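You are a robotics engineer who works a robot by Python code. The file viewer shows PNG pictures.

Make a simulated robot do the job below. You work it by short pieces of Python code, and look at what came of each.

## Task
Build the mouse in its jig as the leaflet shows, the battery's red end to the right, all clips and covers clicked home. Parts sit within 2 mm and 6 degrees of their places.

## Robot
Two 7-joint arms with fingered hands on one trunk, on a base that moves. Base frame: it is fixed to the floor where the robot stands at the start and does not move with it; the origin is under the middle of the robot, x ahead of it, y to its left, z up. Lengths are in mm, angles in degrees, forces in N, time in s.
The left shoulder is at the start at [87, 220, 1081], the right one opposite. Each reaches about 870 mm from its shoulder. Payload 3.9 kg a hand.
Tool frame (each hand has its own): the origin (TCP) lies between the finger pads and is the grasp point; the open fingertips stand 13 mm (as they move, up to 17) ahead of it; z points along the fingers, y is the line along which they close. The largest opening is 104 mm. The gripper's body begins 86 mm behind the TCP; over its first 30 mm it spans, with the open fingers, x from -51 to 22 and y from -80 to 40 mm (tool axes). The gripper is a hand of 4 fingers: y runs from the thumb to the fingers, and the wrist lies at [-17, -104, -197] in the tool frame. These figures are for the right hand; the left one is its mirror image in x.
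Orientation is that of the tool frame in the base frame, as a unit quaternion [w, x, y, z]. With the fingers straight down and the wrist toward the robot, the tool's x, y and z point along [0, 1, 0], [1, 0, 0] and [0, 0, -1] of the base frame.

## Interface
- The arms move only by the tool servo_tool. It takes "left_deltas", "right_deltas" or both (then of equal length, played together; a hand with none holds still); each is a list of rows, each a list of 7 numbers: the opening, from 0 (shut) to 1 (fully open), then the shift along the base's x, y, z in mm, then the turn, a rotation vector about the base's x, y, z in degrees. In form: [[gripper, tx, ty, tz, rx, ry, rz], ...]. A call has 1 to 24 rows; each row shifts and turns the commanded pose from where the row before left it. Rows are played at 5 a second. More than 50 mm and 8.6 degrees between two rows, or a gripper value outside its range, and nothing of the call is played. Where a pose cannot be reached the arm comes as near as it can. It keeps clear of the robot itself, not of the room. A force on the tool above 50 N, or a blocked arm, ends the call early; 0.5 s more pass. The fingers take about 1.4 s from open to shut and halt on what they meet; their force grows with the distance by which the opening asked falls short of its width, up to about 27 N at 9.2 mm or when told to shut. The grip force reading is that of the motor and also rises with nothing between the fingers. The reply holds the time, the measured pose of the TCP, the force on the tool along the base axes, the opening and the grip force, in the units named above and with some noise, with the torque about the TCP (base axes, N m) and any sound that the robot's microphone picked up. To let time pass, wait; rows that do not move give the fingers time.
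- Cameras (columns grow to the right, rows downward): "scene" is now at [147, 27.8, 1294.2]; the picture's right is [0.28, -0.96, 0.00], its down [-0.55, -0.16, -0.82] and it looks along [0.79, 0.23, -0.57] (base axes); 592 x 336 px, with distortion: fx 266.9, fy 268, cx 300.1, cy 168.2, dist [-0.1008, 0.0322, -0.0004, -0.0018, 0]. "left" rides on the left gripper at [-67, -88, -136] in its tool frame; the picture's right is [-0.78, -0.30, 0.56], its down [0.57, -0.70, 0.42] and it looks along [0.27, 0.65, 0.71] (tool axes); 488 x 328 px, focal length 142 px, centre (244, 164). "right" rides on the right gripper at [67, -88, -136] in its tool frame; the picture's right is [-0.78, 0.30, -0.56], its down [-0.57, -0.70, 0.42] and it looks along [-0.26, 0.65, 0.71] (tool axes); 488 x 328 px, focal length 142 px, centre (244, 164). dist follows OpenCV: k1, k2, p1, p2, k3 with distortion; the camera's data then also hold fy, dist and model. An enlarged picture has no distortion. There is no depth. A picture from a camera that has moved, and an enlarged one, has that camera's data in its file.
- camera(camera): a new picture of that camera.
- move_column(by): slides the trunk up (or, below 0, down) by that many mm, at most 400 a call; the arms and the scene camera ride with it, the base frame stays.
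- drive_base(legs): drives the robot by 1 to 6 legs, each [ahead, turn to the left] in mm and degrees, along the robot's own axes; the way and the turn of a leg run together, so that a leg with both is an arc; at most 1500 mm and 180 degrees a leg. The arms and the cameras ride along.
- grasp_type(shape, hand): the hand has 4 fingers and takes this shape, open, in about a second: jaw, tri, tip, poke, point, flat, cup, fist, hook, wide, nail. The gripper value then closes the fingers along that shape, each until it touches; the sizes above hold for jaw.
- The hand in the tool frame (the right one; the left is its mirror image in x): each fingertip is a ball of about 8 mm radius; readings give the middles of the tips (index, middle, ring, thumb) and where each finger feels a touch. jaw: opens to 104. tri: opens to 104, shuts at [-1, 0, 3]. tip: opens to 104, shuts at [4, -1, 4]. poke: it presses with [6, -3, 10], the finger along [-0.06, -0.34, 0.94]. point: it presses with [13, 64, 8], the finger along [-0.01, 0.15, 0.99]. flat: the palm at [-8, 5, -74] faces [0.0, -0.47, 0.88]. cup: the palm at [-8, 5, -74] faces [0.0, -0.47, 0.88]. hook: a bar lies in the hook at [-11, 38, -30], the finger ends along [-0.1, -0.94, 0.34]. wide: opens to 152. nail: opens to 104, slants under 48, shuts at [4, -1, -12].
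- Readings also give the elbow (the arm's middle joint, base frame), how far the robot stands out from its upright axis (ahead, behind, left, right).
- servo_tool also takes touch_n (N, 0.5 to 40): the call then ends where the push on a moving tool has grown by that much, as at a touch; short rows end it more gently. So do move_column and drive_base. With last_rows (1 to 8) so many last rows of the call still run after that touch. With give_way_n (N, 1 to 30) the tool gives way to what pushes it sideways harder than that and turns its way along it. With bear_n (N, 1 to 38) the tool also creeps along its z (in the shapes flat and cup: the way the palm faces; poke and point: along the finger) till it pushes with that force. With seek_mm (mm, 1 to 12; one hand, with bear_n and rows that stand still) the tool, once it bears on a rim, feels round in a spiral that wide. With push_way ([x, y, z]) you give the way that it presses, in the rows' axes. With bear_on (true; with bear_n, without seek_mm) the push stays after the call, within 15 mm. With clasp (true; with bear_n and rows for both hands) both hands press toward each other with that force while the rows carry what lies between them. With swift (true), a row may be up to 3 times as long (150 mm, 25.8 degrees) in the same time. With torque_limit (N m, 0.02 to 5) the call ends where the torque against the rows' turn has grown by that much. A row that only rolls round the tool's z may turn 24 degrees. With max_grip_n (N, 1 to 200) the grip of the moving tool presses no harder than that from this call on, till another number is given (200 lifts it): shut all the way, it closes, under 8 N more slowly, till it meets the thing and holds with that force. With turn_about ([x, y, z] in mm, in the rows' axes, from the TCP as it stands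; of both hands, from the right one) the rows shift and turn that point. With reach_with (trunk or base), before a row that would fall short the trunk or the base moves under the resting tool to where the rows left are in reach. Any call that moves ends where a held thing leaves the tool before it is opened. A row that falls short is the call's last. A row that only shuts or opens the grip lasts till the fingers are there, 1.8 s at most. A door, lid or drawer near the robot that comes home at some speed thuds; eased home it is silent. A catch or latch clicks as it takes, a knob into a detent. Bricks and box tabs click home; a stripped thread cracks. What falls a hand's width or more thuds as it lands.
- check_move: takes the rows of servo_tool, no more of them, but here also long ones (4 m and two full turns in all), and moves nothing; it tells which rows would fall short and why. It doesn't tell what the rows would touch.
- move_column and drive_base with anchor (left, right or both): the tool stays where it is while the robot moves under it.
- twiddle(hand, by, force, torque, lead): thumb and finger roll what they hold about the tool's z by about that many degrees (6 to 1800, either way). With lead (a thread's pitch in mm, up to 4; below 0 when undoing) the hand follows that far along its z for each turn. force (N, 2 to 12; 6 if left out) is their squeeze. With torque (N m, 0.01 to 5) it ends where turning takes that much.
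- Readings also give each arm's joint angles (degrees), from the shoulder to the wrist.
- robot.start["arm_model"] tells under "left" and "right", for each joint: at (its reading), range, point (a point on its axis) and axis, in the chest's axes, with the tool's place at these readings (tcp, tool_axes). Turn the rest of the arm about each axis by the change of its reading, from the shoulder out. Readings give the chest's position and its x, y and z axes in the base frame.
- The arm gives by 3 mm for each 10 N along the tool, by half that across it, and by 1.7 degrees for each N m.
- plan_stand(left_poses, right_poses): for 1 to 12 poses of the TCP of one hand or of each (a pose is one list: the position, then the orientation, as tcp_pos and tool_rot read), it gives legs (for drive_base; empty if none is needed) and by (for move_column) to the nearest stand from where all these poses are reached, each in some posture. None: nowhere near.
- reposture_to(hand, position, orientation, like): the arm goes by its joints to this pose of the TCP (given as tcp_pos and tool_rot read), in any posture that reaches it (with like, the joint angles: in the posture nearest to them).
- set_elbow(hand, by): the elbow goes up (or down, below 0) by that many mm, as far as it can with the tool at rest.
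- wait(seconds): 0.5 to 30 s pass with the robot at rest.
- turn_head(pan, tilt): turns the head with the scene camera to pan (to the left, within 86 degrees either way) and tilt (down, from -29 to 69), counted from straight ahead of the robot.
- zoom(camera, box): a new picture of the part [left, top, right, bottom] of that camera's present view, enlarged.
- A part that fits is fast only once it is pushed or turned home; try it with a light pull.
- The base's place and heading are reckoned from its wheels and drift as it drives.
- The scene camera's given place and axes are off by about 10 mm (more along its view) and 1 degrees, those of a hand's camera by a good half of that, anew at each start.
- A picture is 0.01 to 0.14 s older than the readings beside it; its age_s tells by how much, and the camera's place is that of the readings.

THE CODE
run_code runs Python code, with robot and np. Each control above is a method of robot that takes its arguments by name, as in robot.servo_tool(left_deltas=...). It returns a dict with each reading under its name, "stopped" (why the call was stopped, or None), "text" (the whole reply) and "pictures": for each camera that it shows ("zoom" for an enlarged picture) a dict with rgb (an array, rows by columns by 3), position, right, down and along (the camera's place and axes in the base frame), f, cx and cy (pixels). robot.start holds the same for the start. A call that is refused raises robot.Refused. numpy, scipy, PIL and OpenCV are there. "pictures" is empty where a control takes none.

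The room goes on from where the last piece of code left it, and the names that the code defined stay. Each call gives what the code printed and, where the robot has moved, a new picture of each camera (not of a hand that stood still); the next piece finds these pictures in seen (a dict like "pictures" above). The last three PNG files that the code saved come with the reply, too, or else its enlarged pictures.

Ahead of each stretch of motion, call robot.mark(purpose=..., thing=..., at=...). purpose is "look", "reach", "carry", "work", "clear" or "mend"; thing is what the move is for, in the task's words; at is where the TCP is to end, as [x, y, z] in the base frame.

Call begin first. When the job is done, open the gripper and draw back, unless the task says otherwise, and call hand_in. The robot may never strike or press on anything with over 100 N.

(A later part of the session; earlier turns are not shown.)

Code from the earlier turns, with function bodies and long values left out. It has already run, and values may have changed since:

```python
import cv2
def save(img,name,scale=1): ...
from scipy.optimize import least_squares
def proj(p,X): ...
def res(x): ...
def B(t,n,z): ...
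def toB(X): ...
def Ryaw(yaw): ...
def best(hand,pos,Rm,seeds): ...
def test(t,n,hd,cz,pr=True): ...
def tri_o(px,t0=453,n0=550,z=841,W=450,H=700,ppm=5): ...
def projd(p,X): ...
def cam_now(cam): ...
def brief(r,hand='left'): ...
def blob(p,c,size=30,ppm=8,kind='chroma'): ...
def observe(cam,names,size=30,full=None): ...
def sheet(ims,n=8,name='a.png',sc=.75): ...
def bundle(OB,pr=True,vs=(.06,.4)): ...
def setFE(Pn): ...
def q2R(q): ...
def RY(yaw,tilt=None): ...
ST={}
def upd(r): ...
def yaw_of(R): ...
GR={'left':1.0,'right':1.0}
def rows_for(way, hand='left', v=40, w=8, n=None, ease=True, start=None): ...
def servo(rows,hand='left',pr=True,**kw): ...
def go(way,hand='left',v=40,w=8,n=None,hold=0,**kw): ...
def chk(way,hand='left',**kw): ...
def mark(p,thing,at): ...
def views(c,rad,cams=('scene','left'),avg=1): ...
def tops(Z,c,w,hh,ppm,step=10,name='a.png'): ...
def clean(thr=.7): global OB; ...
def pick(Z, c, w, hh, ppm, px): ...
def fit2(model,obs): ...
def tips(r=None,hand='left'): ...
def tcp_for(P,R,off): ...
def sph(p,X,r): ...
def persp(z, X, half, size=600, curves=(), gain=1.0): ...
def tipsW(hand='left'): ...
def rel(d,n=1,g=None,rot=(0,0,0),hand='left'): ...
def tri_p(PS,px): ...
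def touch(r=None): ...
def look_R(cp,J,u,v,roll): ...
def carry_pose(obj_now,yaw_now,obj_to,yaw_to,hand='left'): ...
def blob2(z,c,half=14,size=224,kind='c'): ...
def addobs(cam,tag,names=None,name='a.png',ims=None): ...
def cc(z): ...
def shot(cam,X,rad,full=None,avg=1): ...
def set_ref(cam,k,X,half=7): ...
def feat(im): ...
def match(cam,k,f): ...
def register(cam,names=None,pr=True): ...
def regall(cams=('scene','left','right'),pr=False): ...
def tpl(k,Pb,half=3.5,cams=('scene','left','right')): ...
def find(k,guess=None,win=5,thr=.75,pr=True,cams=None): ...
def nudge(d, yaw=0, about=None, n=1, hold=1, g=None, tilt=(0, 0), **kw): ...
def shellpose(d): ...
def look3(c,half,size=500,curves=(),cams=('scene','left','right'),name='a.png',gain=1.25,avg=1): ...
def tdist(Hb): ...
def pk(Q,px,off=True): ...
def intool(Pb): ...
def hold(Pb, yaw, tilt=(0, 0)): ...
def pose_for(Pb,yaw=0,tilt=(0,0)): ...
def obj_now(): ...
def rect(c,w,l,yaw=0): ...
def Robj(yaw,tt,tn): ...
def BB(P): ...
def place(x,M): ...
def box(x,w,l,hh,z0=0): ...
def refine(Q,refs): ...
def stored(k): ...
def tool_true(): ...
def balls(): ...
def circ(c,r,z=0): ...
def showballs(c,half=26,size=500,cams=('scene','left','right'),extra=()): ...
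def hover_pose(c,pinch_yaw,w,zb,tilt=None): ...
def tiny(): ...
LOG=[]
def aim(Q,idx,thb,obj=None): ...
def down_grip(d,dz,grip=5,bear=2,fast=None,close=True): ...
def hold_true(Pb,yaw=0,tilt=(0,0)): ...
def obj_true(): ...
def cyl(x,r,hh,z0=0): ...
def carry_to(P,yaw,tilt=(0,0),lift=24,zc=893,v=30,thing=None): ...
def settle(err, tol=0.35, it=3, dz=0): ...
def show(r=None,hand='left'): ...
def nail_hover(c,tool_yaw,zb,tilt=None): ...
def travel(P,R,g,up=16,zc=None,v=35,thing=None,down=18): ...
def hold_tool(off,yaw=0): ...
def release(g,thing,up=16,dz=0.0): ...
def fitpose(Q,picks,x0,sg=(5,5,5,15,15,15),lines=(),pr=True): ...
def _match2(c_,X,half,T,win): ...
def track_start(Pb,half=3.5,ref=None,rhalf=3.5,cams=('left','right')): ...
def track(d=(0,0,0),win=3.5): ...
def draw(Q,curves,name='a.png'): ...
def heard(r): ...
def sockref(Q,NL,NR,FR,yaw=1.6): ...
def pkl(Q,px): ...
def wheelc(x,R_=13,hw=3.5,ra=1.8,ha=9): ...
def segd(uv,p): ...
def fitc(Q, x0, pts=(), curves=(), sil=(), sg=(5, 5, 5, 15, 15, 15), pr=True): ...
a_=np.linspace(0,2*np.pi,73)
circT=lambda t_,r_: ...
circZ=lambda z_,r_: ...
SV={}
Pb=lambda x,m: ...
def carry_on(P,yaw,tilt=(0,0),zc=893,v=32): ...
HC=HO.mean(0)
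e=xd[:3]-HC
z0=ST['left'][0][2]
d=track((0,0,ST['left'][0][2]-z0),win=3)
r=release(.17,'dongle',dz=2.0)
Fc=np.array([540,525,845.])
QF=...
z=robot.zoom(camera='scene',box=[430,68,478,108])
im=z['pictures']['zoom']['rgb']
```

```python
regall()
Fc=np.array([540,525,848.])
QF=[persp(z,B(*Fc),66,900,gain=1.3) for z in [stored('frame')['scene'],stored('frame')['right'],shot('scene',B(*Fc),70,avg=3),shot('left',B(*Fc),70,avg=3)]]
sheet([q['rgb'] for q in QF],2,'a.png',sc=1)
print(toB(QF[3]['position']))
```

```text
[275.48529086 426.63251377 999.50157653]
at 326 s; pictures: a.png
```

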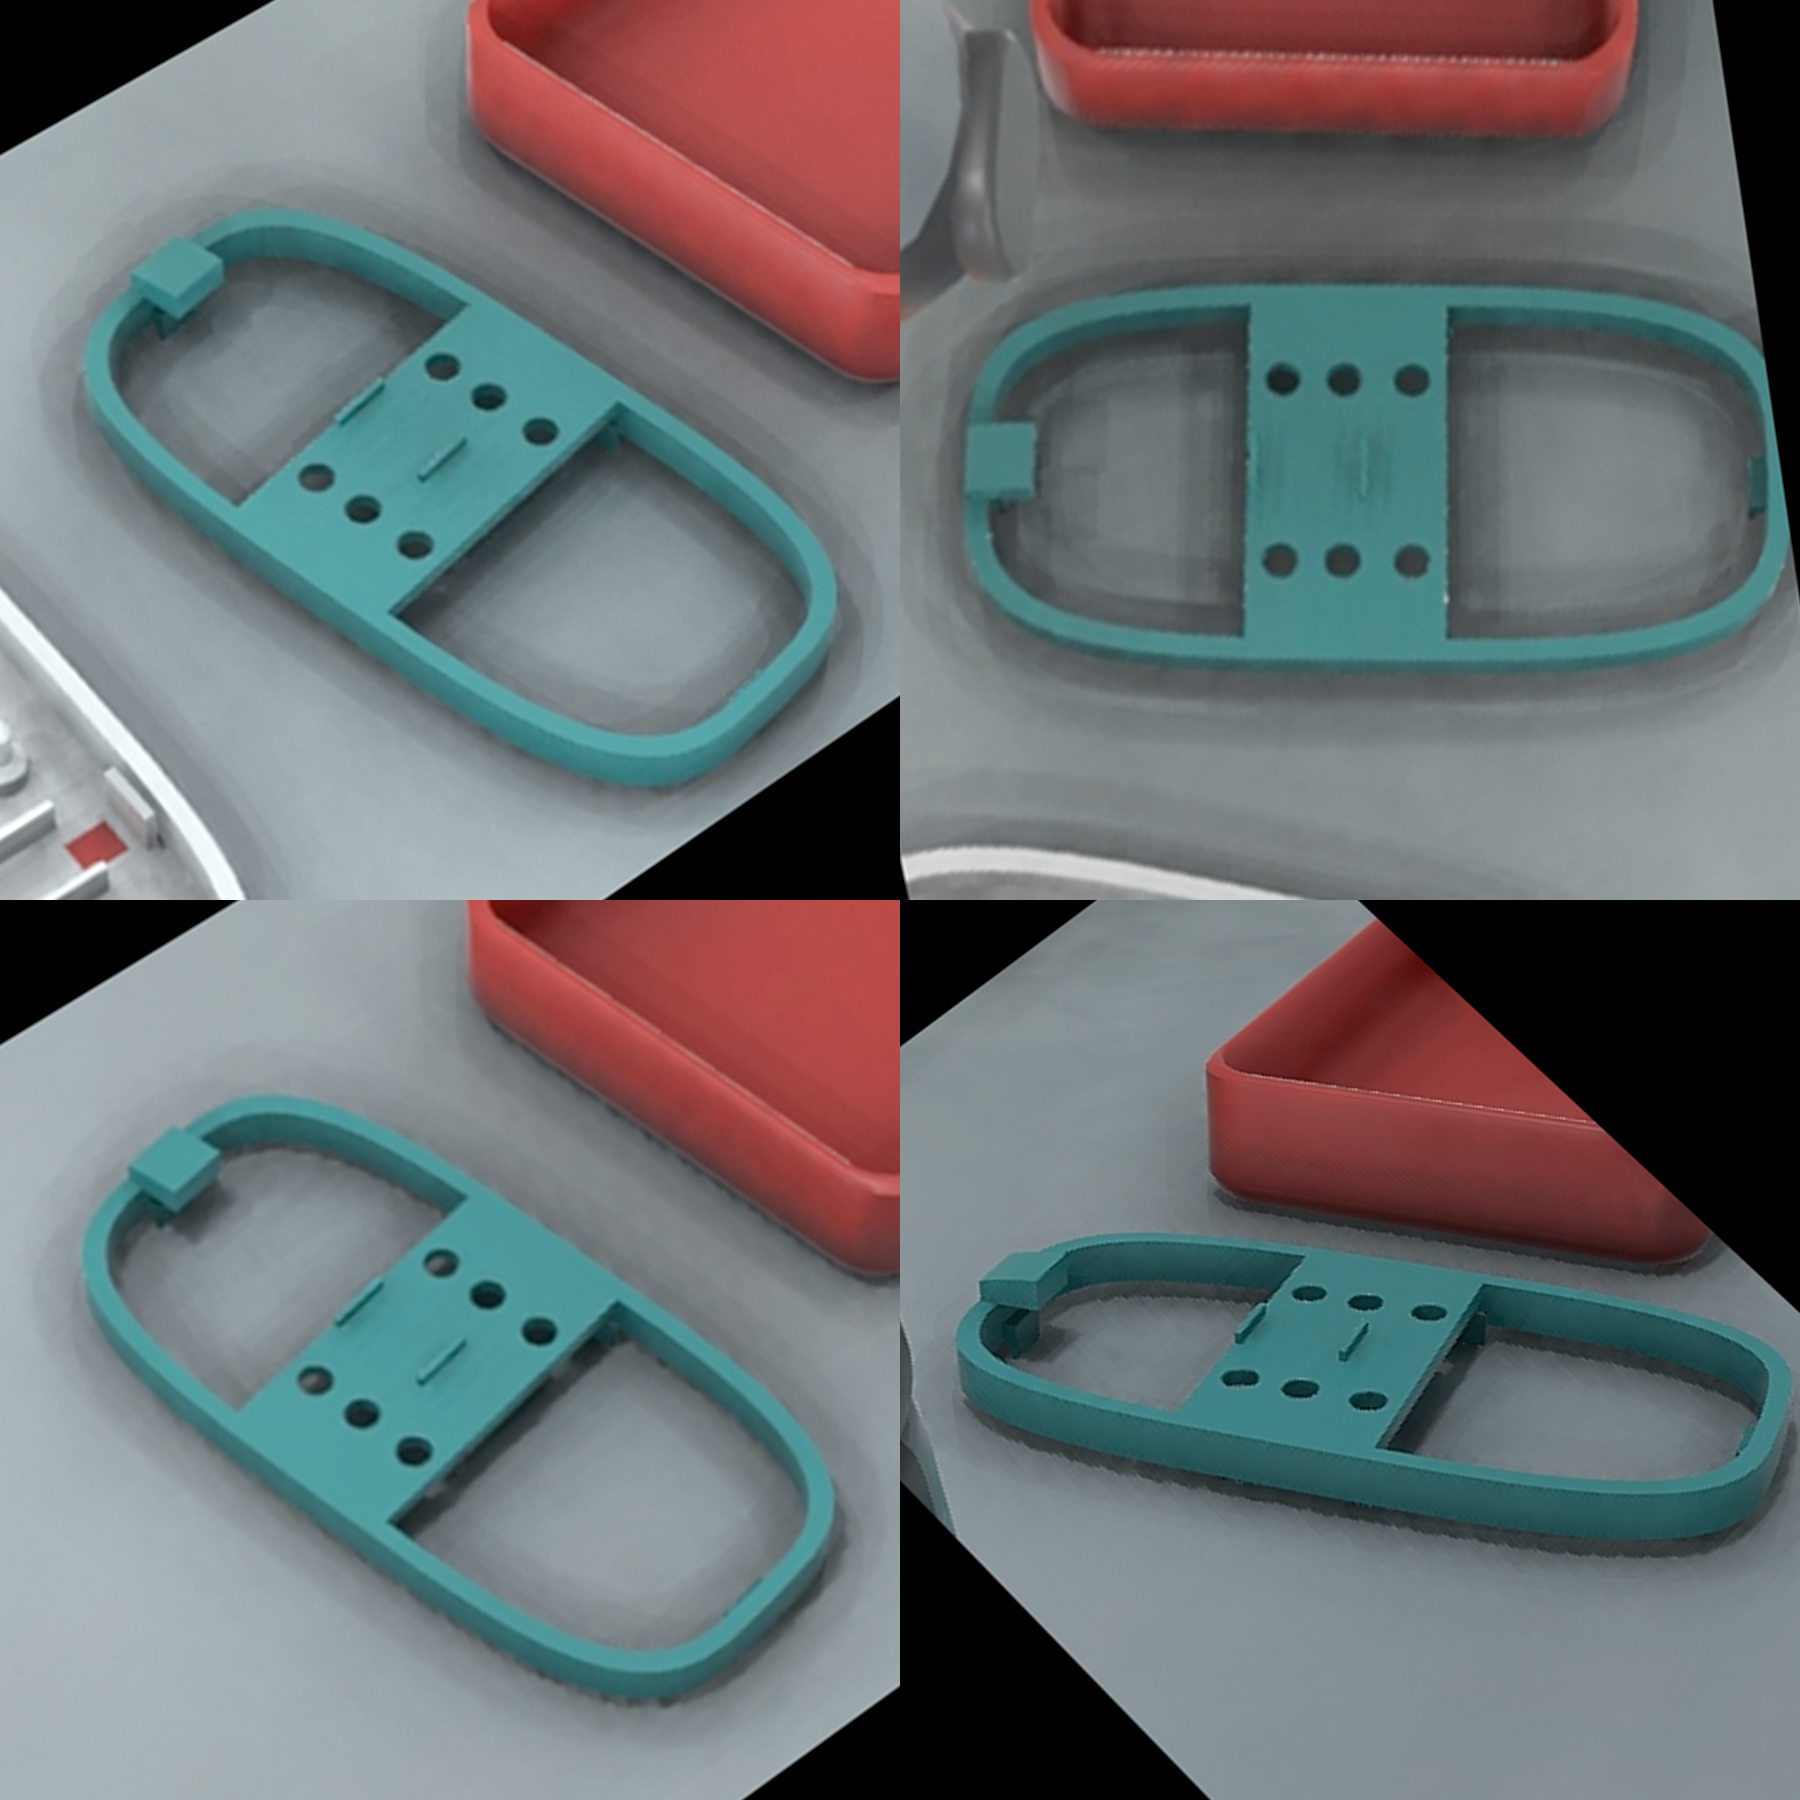

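```python
def pks(Q,px,cols=2):
    n=Q[0]['rgb'].shape[1];return pkl(Q,[None if p is None else (p[0]-(i%cols)*n,p[1]-(i//cols)*n) for i,p in enumerate(px)])
fp=dict(L1=[(316,477),(1279,560),(315,1379),(1240,1378)],L2=[(362,509),(1342,560),(361,1413),(1300,1388)],L3=[(415,545),(1411,561),(414,1451),(1368,1401)],
 R1=[(442,366),(1283,379),(440,1263),(1309,1293)],R2=[(488,396),(1344,379),(487,1295),(1365,1302)],R3=[(540,431),(1412,380),(539,1332),(1429,1312)],
 bFL=[(237,507),(1244,636),(238,1412),(1180,1410)],bFR=[(468,305),(1250,305),(467,1199),(1305,1256)],bNL=[(388,613),(1447,639),(388,1523),(1377,1447)],bNR=[(618,402),(1448,307),(617,1303),(1483,1286)],
 nNL=[(177,302),(1033,490),(175,1197),(1032,1287)],nNR=[(222,262),(1036,423),(220,1155),(1070,1262)],nFL=[(132,272),(966,489),(128,1165),(980,1281)],nFR=[(177,236),(969,423),(175,1127),(1020,1251)],
 r1L=[(337,417),None,(336,1317),(1236,1332)],r1R=[(381,378),None,(381,1277),(1266,1304)],r2L=[(418,475),(1365,497),(418,1378),(1340,1353)],r2R=[(464,437),None,(463,1337),(1365,1323)])
FP={k:pks(QF,v) for k,v in fp.items()}
for k,v in FP.items(): print(k,v)
FP={k:v[0] for k,v in FP.items()}
```

```text
L1 (array([521.64, 534.7 , 850.86]), 0.19)
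L2 (array([521.73, 525.65, 850.95]), 0.24)
L3 (array([522.05, 515.67, 850.67]), 0.17)
R1 (array([549.4 , 535.11, 851.05]), 0.29)
R2 (array([549.69, 526.18, 850.98]), 0.28)
R3 (array([549.82, 516.12, 850.98]), 0.27)
bFL (array([509.96, 539.07, 851.03]), 0.45)
bFR (array([560.98, 540.27, 851.02]), 0.36)
bNL (array([510.36, 510.17, 850.85]), 0.21)
bNR (array([561.63, 511.23, 850.71]), 0.32)
nNL (array([529.75, 570.63, 855.05]), 0.63)
nNR (array([540.17, 570.76, 854.74]), 0.41)
nFL (array([529.94, 580.13, 854.34]), 0.29)
nFR (array([539.83, 579.72, 854.74]), 0.94)
r1L (array([530.6 , 538.91, 853.  ]), 0.17)
r1R (array([540.22, 538.65, 853.21]), 0.36)
r2L (array([530.84, 522.87, 852.57]), 0.4)
r2R (array([540.53, 522.84, 852.56]), 0.19)
at 326 s; pictures: none, as the robot has not moved
```

```python
Tc=np.array([593,560,852.])
QT=[persp(z,B(*Tc),30,520,gain=1.3) for z in [shot('scene',B(*Tc),34,avg=2),stored('frame')['right'],shot('left',B(*Tc),34,avg=2)]]
cv=[]
for t_ in (590,595):
    cv.append((BB([[t_,520,863],[t_,580,863]]),(0,255,0)));cv.append((BB([[t_,520,841.1],[t_,580,841.1]]),(0,0,255)))
draw(QT,cv,'b.png')
mark('clear','dongle',ST['left'][0]+[0,0,38])
r=servo(rel((0,0,14),1)+rel((6,0,14),1,g=.4,rot=(0,-2,-2))+rel((12,0,11),1,g=.75,rot=(.3,-2,-2)))
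r=upd(robot.grasp_type(shape='tip',hand='left'));GR['left']=1;show();tips()
regall()
Q2=look3([338,505,860],24,640,avg=2,gain=1.3,name='a.png')
```

```text
t326.7 tcp [358.5 506.8 896.5] yaw -83.0 tilt [-0.  -0.1] F [-0.6  0.7  0. ] w 62.7 g 0.1 cz 1268.2  
t327.7 tcp [358.1 506.8 896.3] yaw -83.0 tilt [0. 0.] F [-1.2 -0.4 -0.5] w 94.2 g 0.1 cz 1268.2  
tool idx [-12.2  53.9   3.7] thb [ -0.1 -60.6   0.7] | idx [413.1 501.2 892.6] thb [298.  499.4 895.6] mid [355.52 500.3  894.1 ] pinch yaw -89.1
at 333 s; pictures: scene, left, b.png, a.png
```

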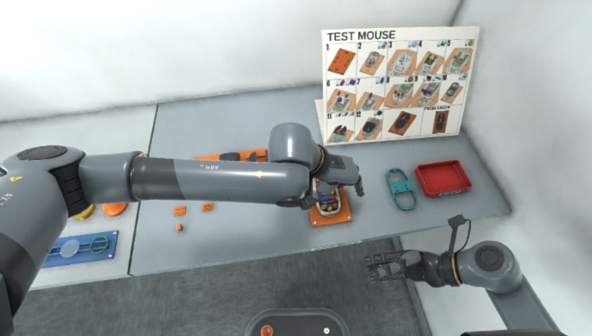

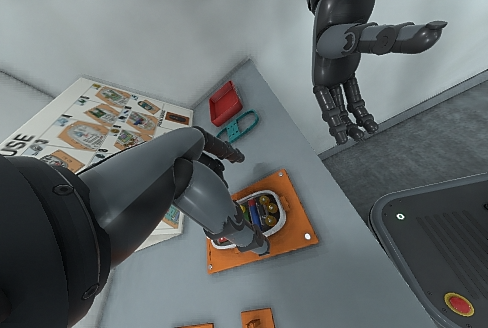

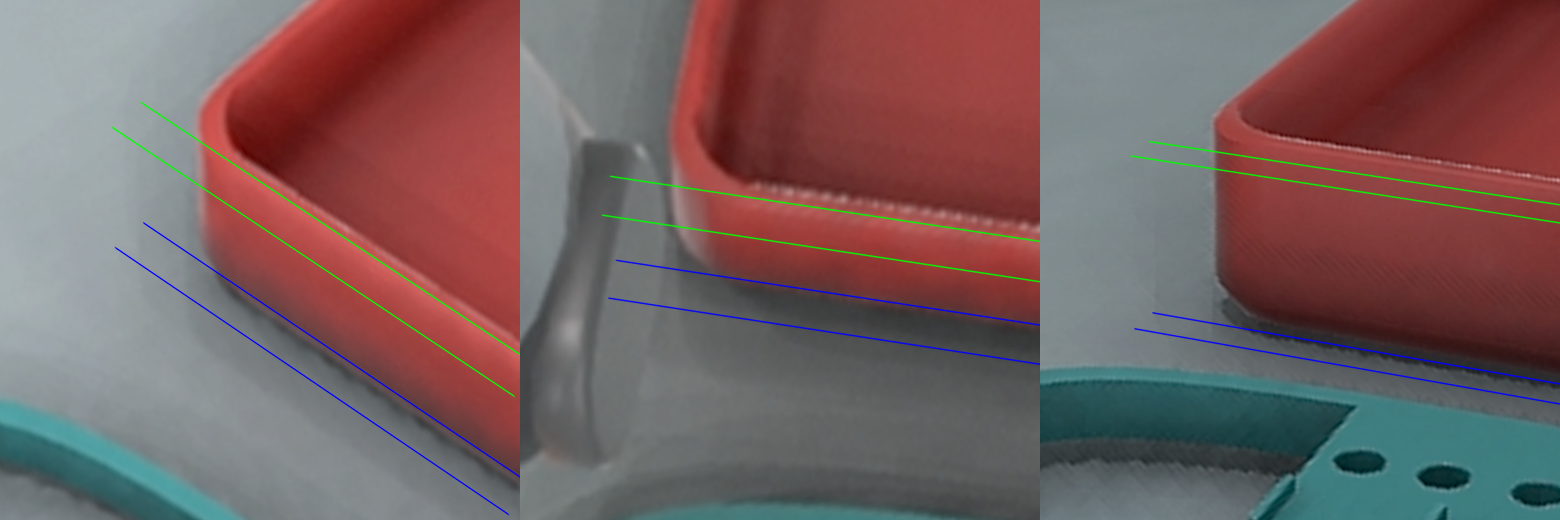

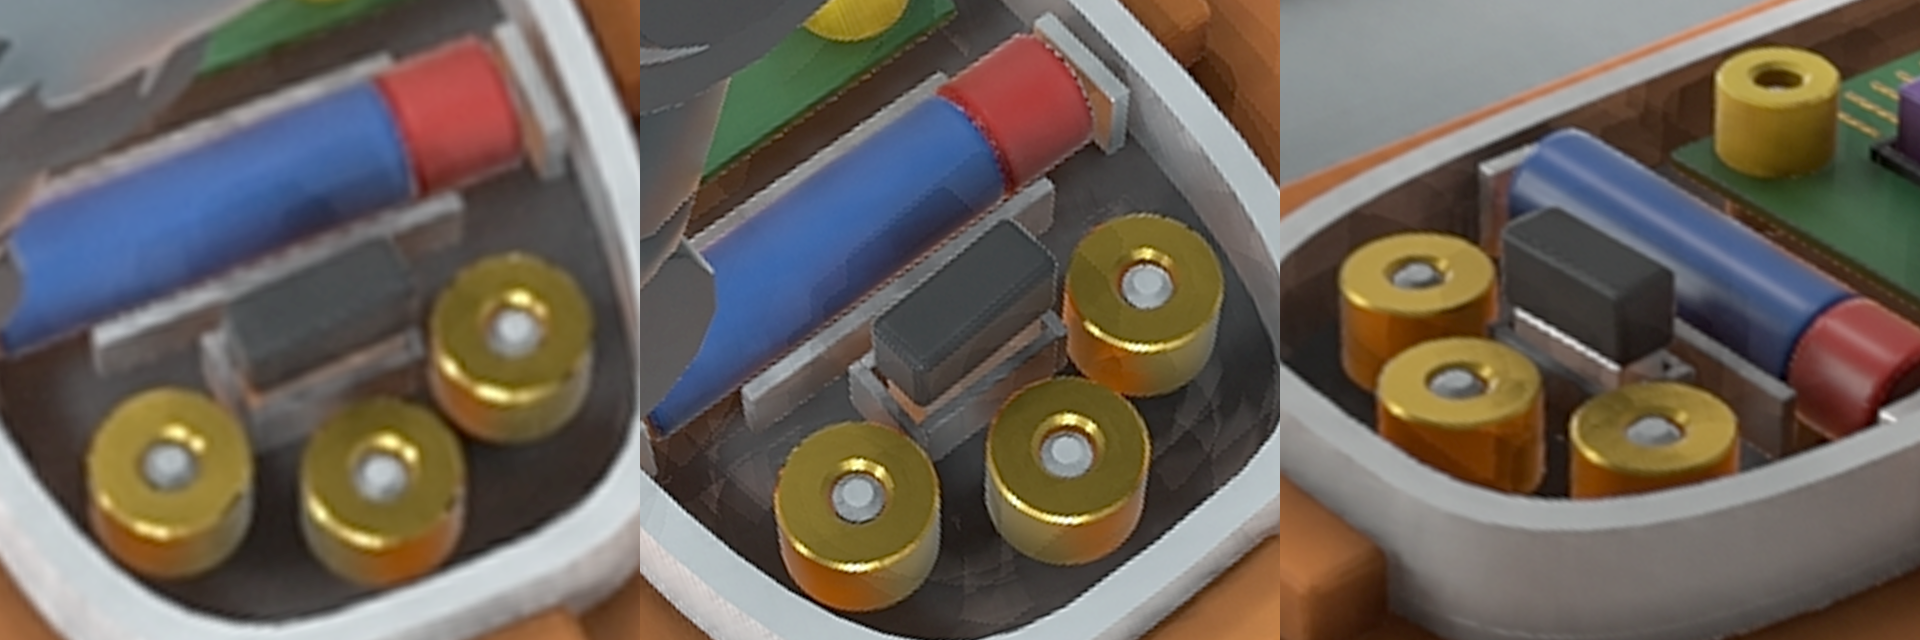

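```python
print('dongle top',pk(Q2,[(318,293),(965,286),(1588,250)]))
F0=np.array([535.7,520.2,850.9]);Fyaw=1.0
P,R=hover_pose([534.5,524,0],Fyaw-90,58,876)
p0,R0=ST['left']
way=[(p0+(P-p0)*[.5,.5,0]+[0,0,2],R,.66),(P+[0,0,8]-B(15,0,0),R,.66),(P,R,.66)]
chk(way)
mark('reach','frame',P-[0,0,27])
r=go(way,v=35,hold=1);tips();touch()
register('scene',pr=False);register('left',['jFR','jNR','jNL','jFL'])
Q=look3(F0+[6,3,14],62,900,avg=2,cams=('scene','left'),gain=1.4)
```

```text
dongle top (array([337.66, 504.21, 866.31]), 0.16)
6 every row is in reach
left fingertips at the last pose, as now bent (base frame): [[783.0, -121.0, 875.0], [755.0, -65.0, 925.0], [765.0, -49.0, 933.0], [706.0, -35.0, 878.0]]
t336.8 tcp [535.  530.1 877.3] yaw -81.7 tilt [-0.1 -0.2] F [ 0.5 -0.5 -0.4] w 69.5 g 0.0 cz 1268.5  
tool idx [-11.5  41.1   4.3] thb [ -0.1 -42.9   2.1] | idx [577.4 524.6 873. ] thb [492.6 523.7 875.3] mid [534.97 524.17 874.12] pinch yaw -89.4
[]
left no marks
at 337 s; pictures: scene, left, a.png
```

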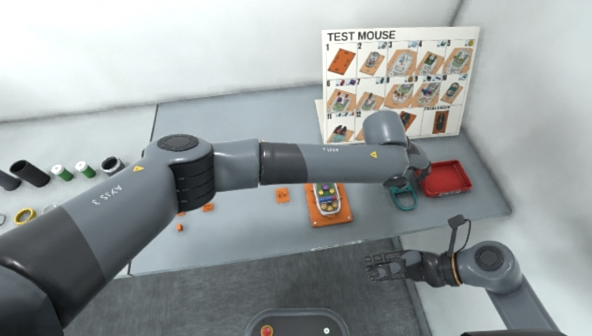

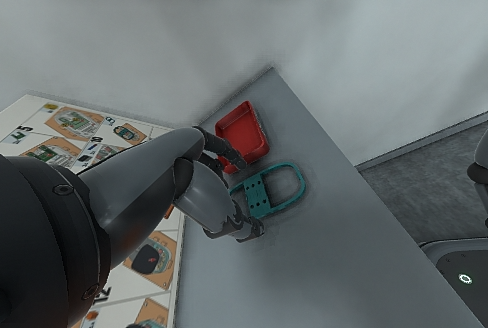

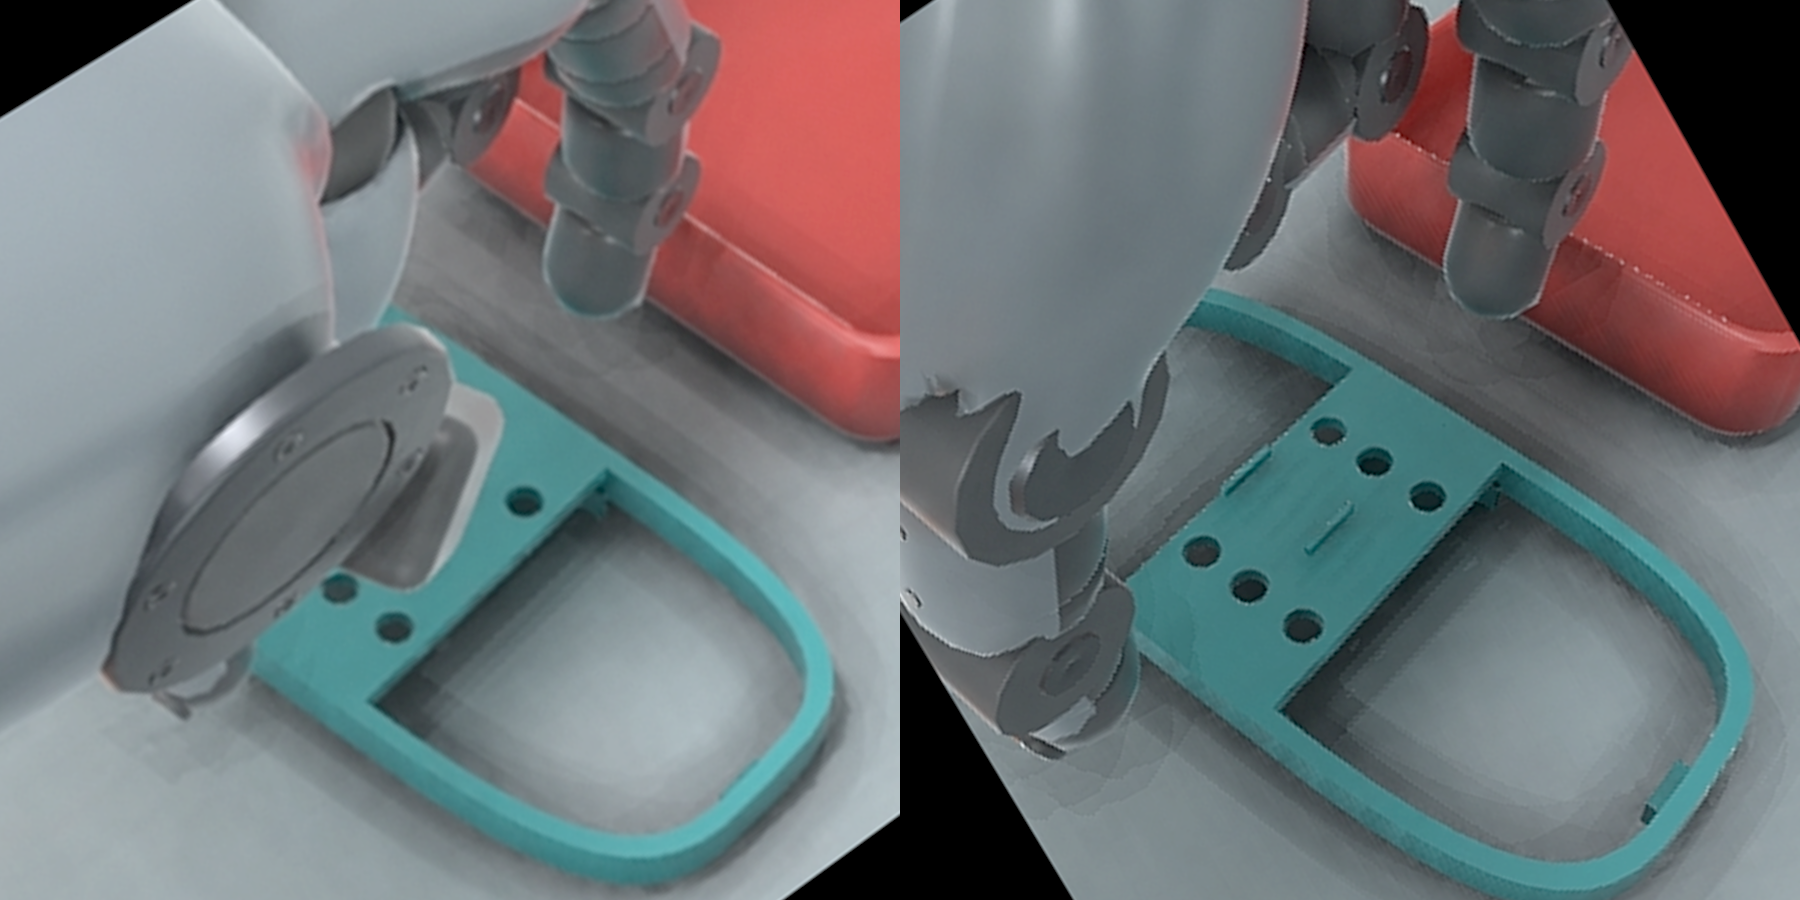

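```python
Rf=Robj(Fyaw,0,0)
FM={k:(v-F0)@Rf for k,v in FP.items()}
for k in FM: print(k,FM[k].round(2),end='; ')
HM6={'L1':(-13.9,14.7,0),'L2':(-13.9,5.7,0),'L3':(-13.9,-4.3,0),'R1':(13.9,14.7,0),'R2':(13.9,5.7,0),'R3':(13.9,-4.3,0),'bNL':(-25.6,-9.5,0),'bNR':(25.6,-9.5,0),'bFL':(-25.5,19.5,0),'bFR':(25.5,19.5,0)}
def regq(q,L,off=0,sg=3):
    def rs(s):
        p=dict(q);p['position']=q['position']+s
        return np.r_[np.concatenate([(proj(p,B(*P))-[u[0]-off,u[1]])/q['f']*np.linalg.norm(B(*P)-q['position'])/.12 for P,u in L]),s/sg]
    s=least_squares(rs,np.zeros(3),loss='soft_l1',f_scale=2);q['position']=q['position']+s.x
    print('cam shift',toB(s.x).round(2),'maxres %.2f'%(np.abs(s.fun[:-3]).max()*.12));return s.x
xf=np.r_[F0,Fyaw,0,0]
print()
s=regq(Q[1],[(Pb(xf,HM6[k]),u) for k,u in dict(L1=(1201,551),L2=(1249,586),L3=(1302,625),R1=(1328,431),R2=(1374,461),R3=(1428,496),bNL=(1276,711),bNR=(1503,464),bFR=(1352,370)).items()],900)
regq(Q[0],[(Pb(xf,HM6[k]),u) for k,u in dict(L2=(340,588),L3=(393,627),R3=(523,501),bNL=(370,704),bNR=(610,469)).items()],0,sg=.5)
LG=LOG[-12:]
dI=np.median([l[2]-l[4] for l in LG],0);dT=np.median([l[3]-l[5] for l in LG],0);print(dI,dT)
def true_tips(s):
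    p,R=ST['left'];rd=np.array(ST['r']['left_fingertips']);return toB(p+s+R@(rd[0]+dI)),toB(p+s+R@(rd[3]+dT))
I,T=true_tips(s);print('idx',((I-F0)@Rf).round(1),'thb',((T-F0)@Rf).round(1))
print('tri idx',pk(Q,[(595,268),(1497,268)]),I)
def ballc(q,P,r):
    X=B(*P);d=X-q['position'];d/=np.linalg.norm(d);e1=np.cross(d,[0,0,1.]);e1/=np.linalg.norm(e1);e2=np.cross(d,e1)
    return X+r*(np.cos(a_)[:,None]*e1+np.sin(a_)[:,None]*e2)
def drawb(Q,f,name='a.png'):
    ims=[]
    for q in Q:
        im=q['rgb'].copy()
        for cv_ in f(q):
            col=(0,255,0)
            if isinstance(cv_,tuple): cv_,col=cv_
            cv2.polylines(im,[(proj(q,cv_)*16).round().astype(np.int32)],False,col,1,cv2.LINE_AA,4)
        ims.append(im)
    save(np.hstack(ims),name)
drawb(Q,lambda q:[ballc(q,I,7),ballc(q,T,7.7)])
save(robot.camera(camera='right')['pictures']['right']['rgb'],'b.png')
```

```text
L1 [-13.8   14.74  -0.04]; L2 [-13.87   5.69   0.05]; L3 [-13.73  -4.29  -0.23]; R1 [13.96 14.67  0.15]; R2 [14.09  5.73  0.08]; R3 [14.05 -4.33  0.08]; bFL [-25.41  19.32   0.13]; bFR [25.63 19.63  0.12]; bNL [-25.51  -9.59  -0.05]; bNR [25.77 -9.42 -0.19]; nNL [-5.07 50.53  4.15]; nNR [ 5.35 50.47  3.84]; nFL [-4.71 60.02  3.44]; nFR [ 5.17 59.44  3.84]; r1L [-4.77 18.8   2.1 ]; r1R [ 4.84 18.37  2.31]; r2L [-4.81  2.75  1.67]; r2R [4.88 2.56 1.66]; 
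cam shift [-0.03  0.97 -1.56] maxres 0.32
cam shift [ 0.18  0.08 -0.12] maxres 0.43
[ 1.10811426 -3.26480766 -0.51909007] [-0.15478031 -2.11396404 -1.31876984]
idx [38.3  5.3 21. ] thb [-45.1   4.8  24.1]
tri idx (array([573.2 , 523.97, 874.72]), 0.18) [573.93270063 526.21408172 871.93852011]
at 337 s; pictures: a.png, b.png
```

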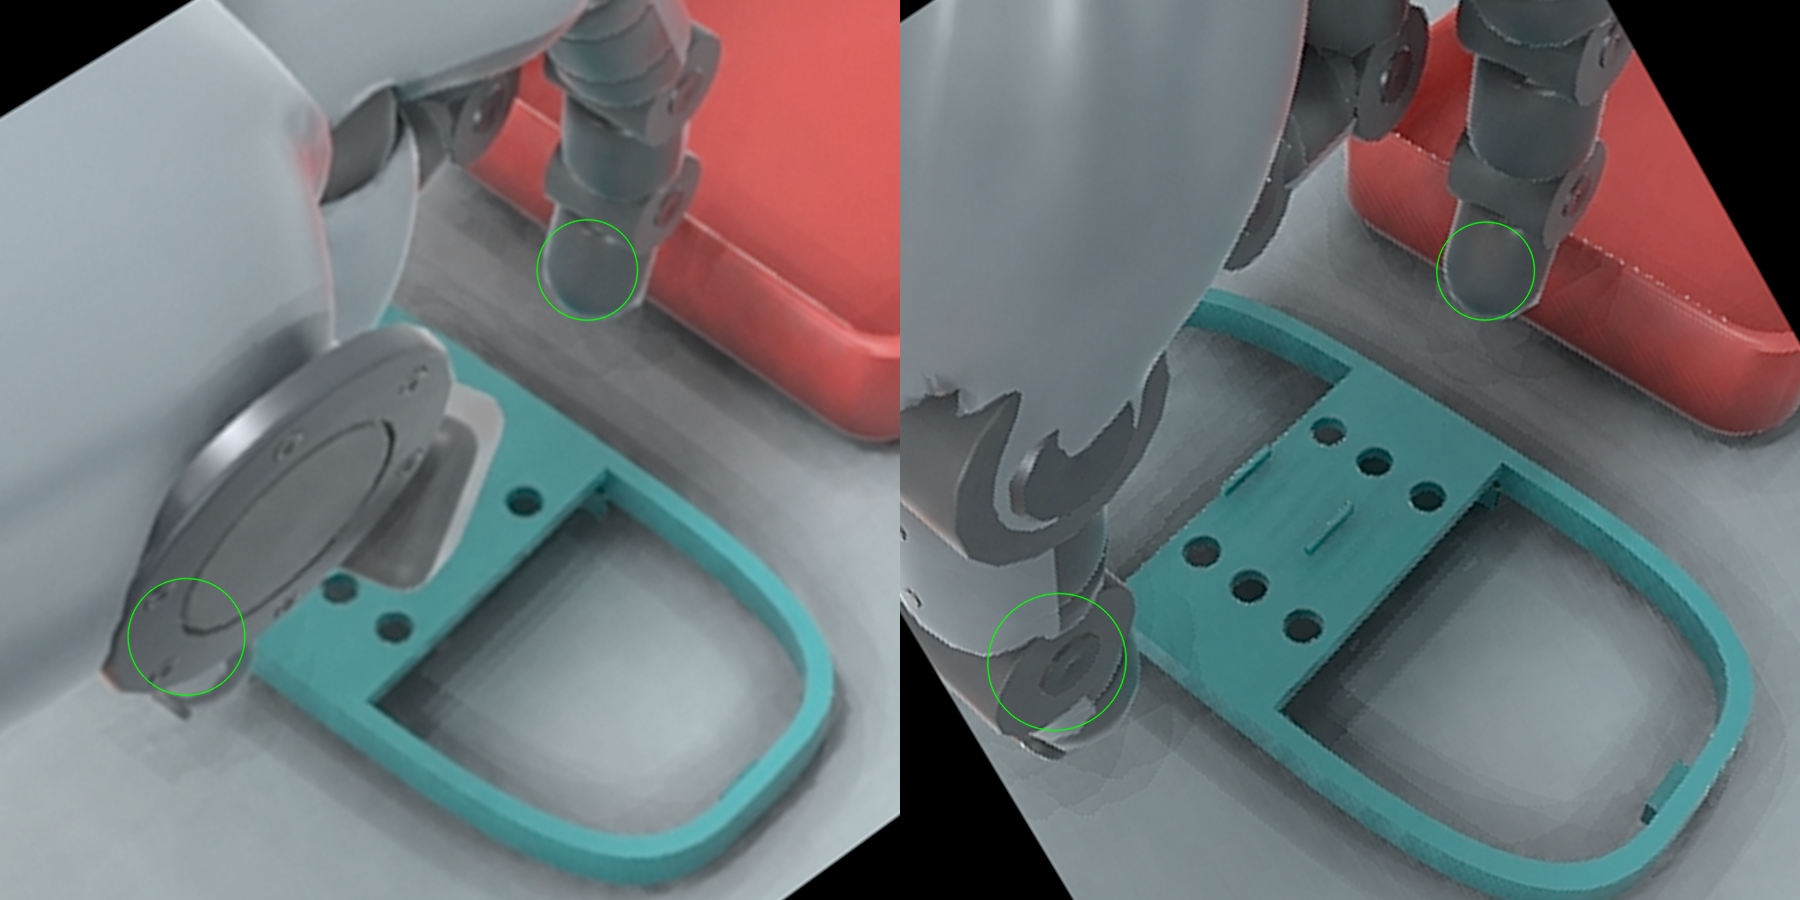

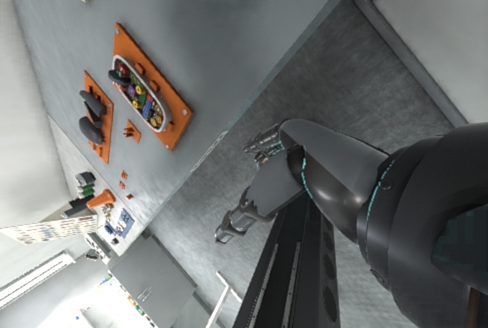

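```python
r=servo(rel((2.4,0,-9),2,rot=(0,-1.6,0))+rel((0,0,-11),3)+rel((0,0,-7),9),touch_n=2);tips();touch()
Q=look3(F0+[0,3,3],52,900,avg=2,cams=('scene','left'),gain=1.4)
```

```text
t339.8 tcp [538.5 529.  853.3] yaw -81.1 tilt [ 1.4 -0.1] F [0.3 0.2 1.5] w 69.6 g 0.1 cz 1268.5  
tool idx [-11.5  41.1   4.3] thb [ -0.1 -42.9   2.1] | idx [580.9 524.  850. ] thb [496.2 522.3 850.2] mid [538.54 523.15 850.12] pinch yaw -88.9
['left_touch: [-, -, -, [-4.4, -49.0, 12.0]]']
at 340 s; pictures: scene, left, a.png
```

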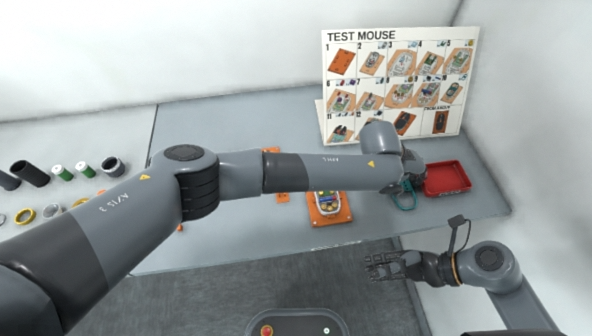

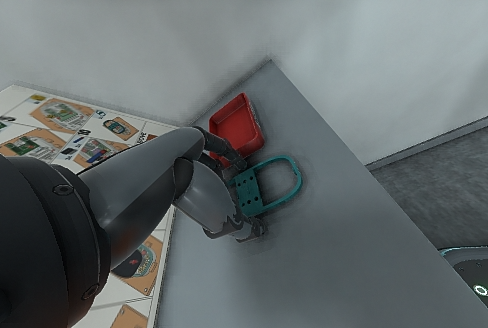

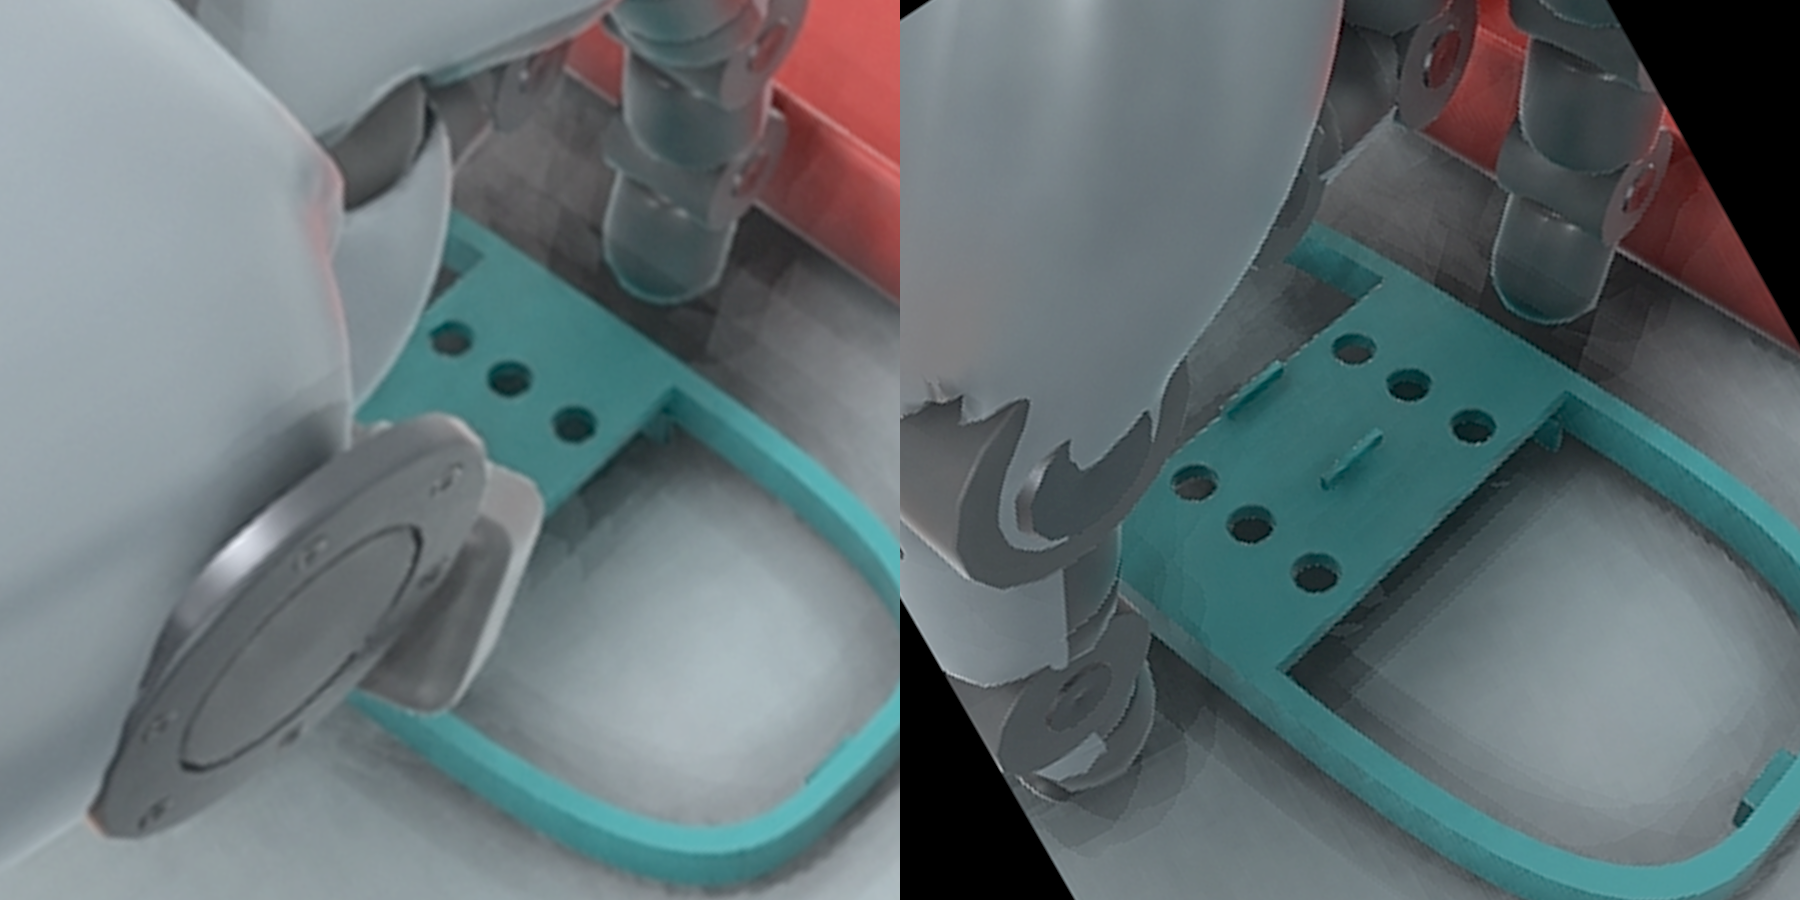

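```python
r=nudge((-.8,0,0),tilt=(0,1.2),about=[492,522,842],n=1,hold=0)
r=servo(rel((0,0,0),6,g=0.0),max_grip_n=5,bear_n=2);tips();touch()
Q=look3(F0+[0,3,3],52,900,avg=2,cams=('scene','left'),gain=1.4)
```

```text
t340.4 tcp [538.8 529.1 852. ] yaw -81.4 tilt [0.4 0. ] F [0.3 0.  4.6] w 69.8 g 0.0 cz 1268.5  
   asked [-0.57  0.   -0.98] read [ 0.35  0.1  -1.3 ]
t342.1 tcp [536.8 529.4 852.6] yaw -81.3 tilt [0.4 0. ] F [0.3 0.1 2.9] w 53.7 g 4.5 cz 1268.5  
tool idx [-9.4 31.2  4.3] thb [  0.  -38.3   3.3] | idx [569.1 524.8 848.5] thb [499.  523.6 849.1] mid [534.02 524.19 848.78] pinch yaw -89.0
['left_mean force: [-0.43, 0.23, 2.87]', 'left_touch: [[-9.5, 26.8, 7.1], -, -, [-1.0, -34.2, 4.8]]']
at 342 s; pictures: scene, left, a.png
```

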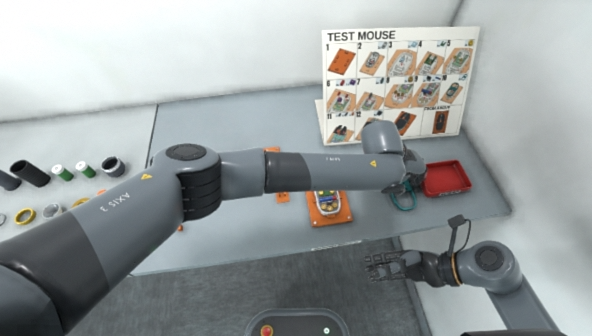

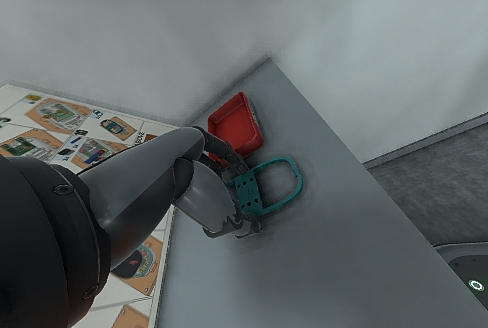

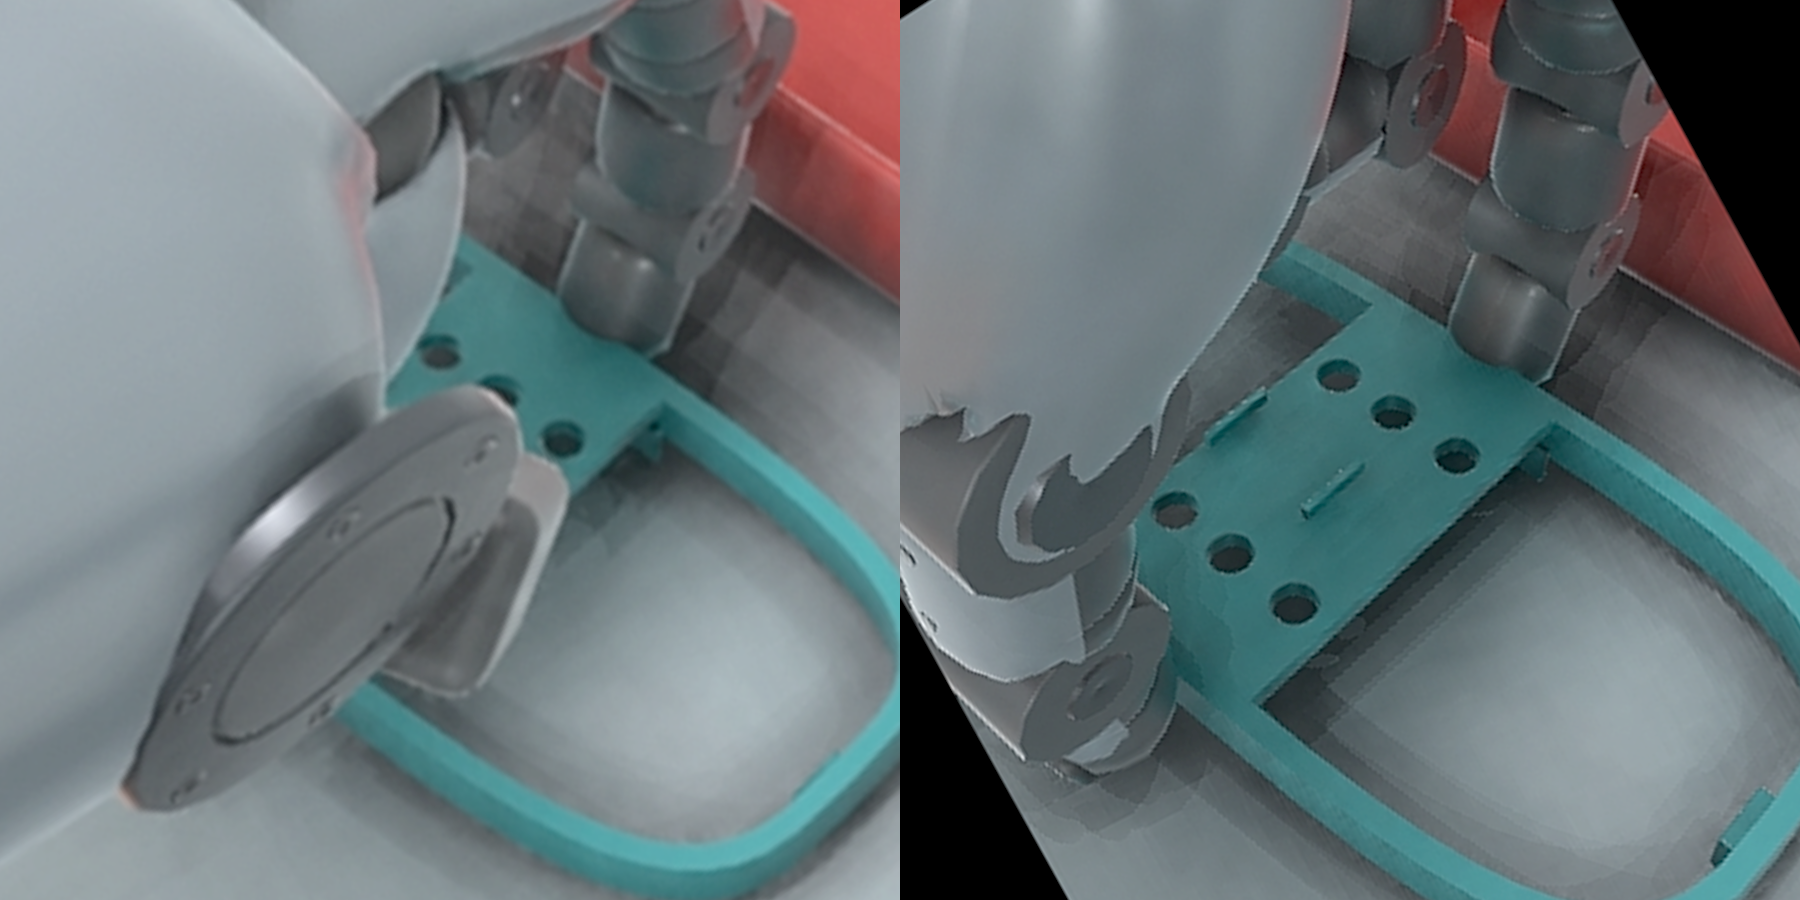

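```python
s=regq(Q[1],[(Pb(xf,HM6[k])+[-3.6,0,0],u) for k,u in dict(L1=(1174,510),L2=(1230,553),L3=(1296,603),R1=(1338,376),R2=(1393,412),R3=(1458,456),bNL=(1253,706),bNR=(1553,424)).items()],900)
hold(F0+[-2.5,0,-.5],Fyaw)
SC=np.array([337.4,539.3,861.0])
p1,R1=pose_for(SC+[0,0,6.7+20],1.0)
mark('carry','frame',p1)
r=servo(rel((0,0,8),1)+rel((0,0,8),1)+rel((0,0,0),1));tips();touch()
Q=look3(F0+[-3,3,19],62,800,avg=1,cams=('scene','left'),gain=1.4)
```

```text
cam shift [ 0.84  1.33 -0.28] maxres 0.25
t343.1 tcp [537.6 529.6 868.4] yaw -81.3 tilt [0.4 0. ] F [-0.1  0.3  0.2] w 53.6 g 5.5 cz 1268.5  
tool idx [-9.4 31.2  4.3] thb [  0.  -38.3   3.3] | idx [569.9 525.  864.3] thb [499.8 523.8 864.9] mid [534.85 524.41 864.58] pinch yaw -89.0
['left_touch: [[-9.2, 25.9, 3.8], -, -, [-1.0, -30.9, 3.3]]']
at 343 s; pictures: scene, left, a.png
```

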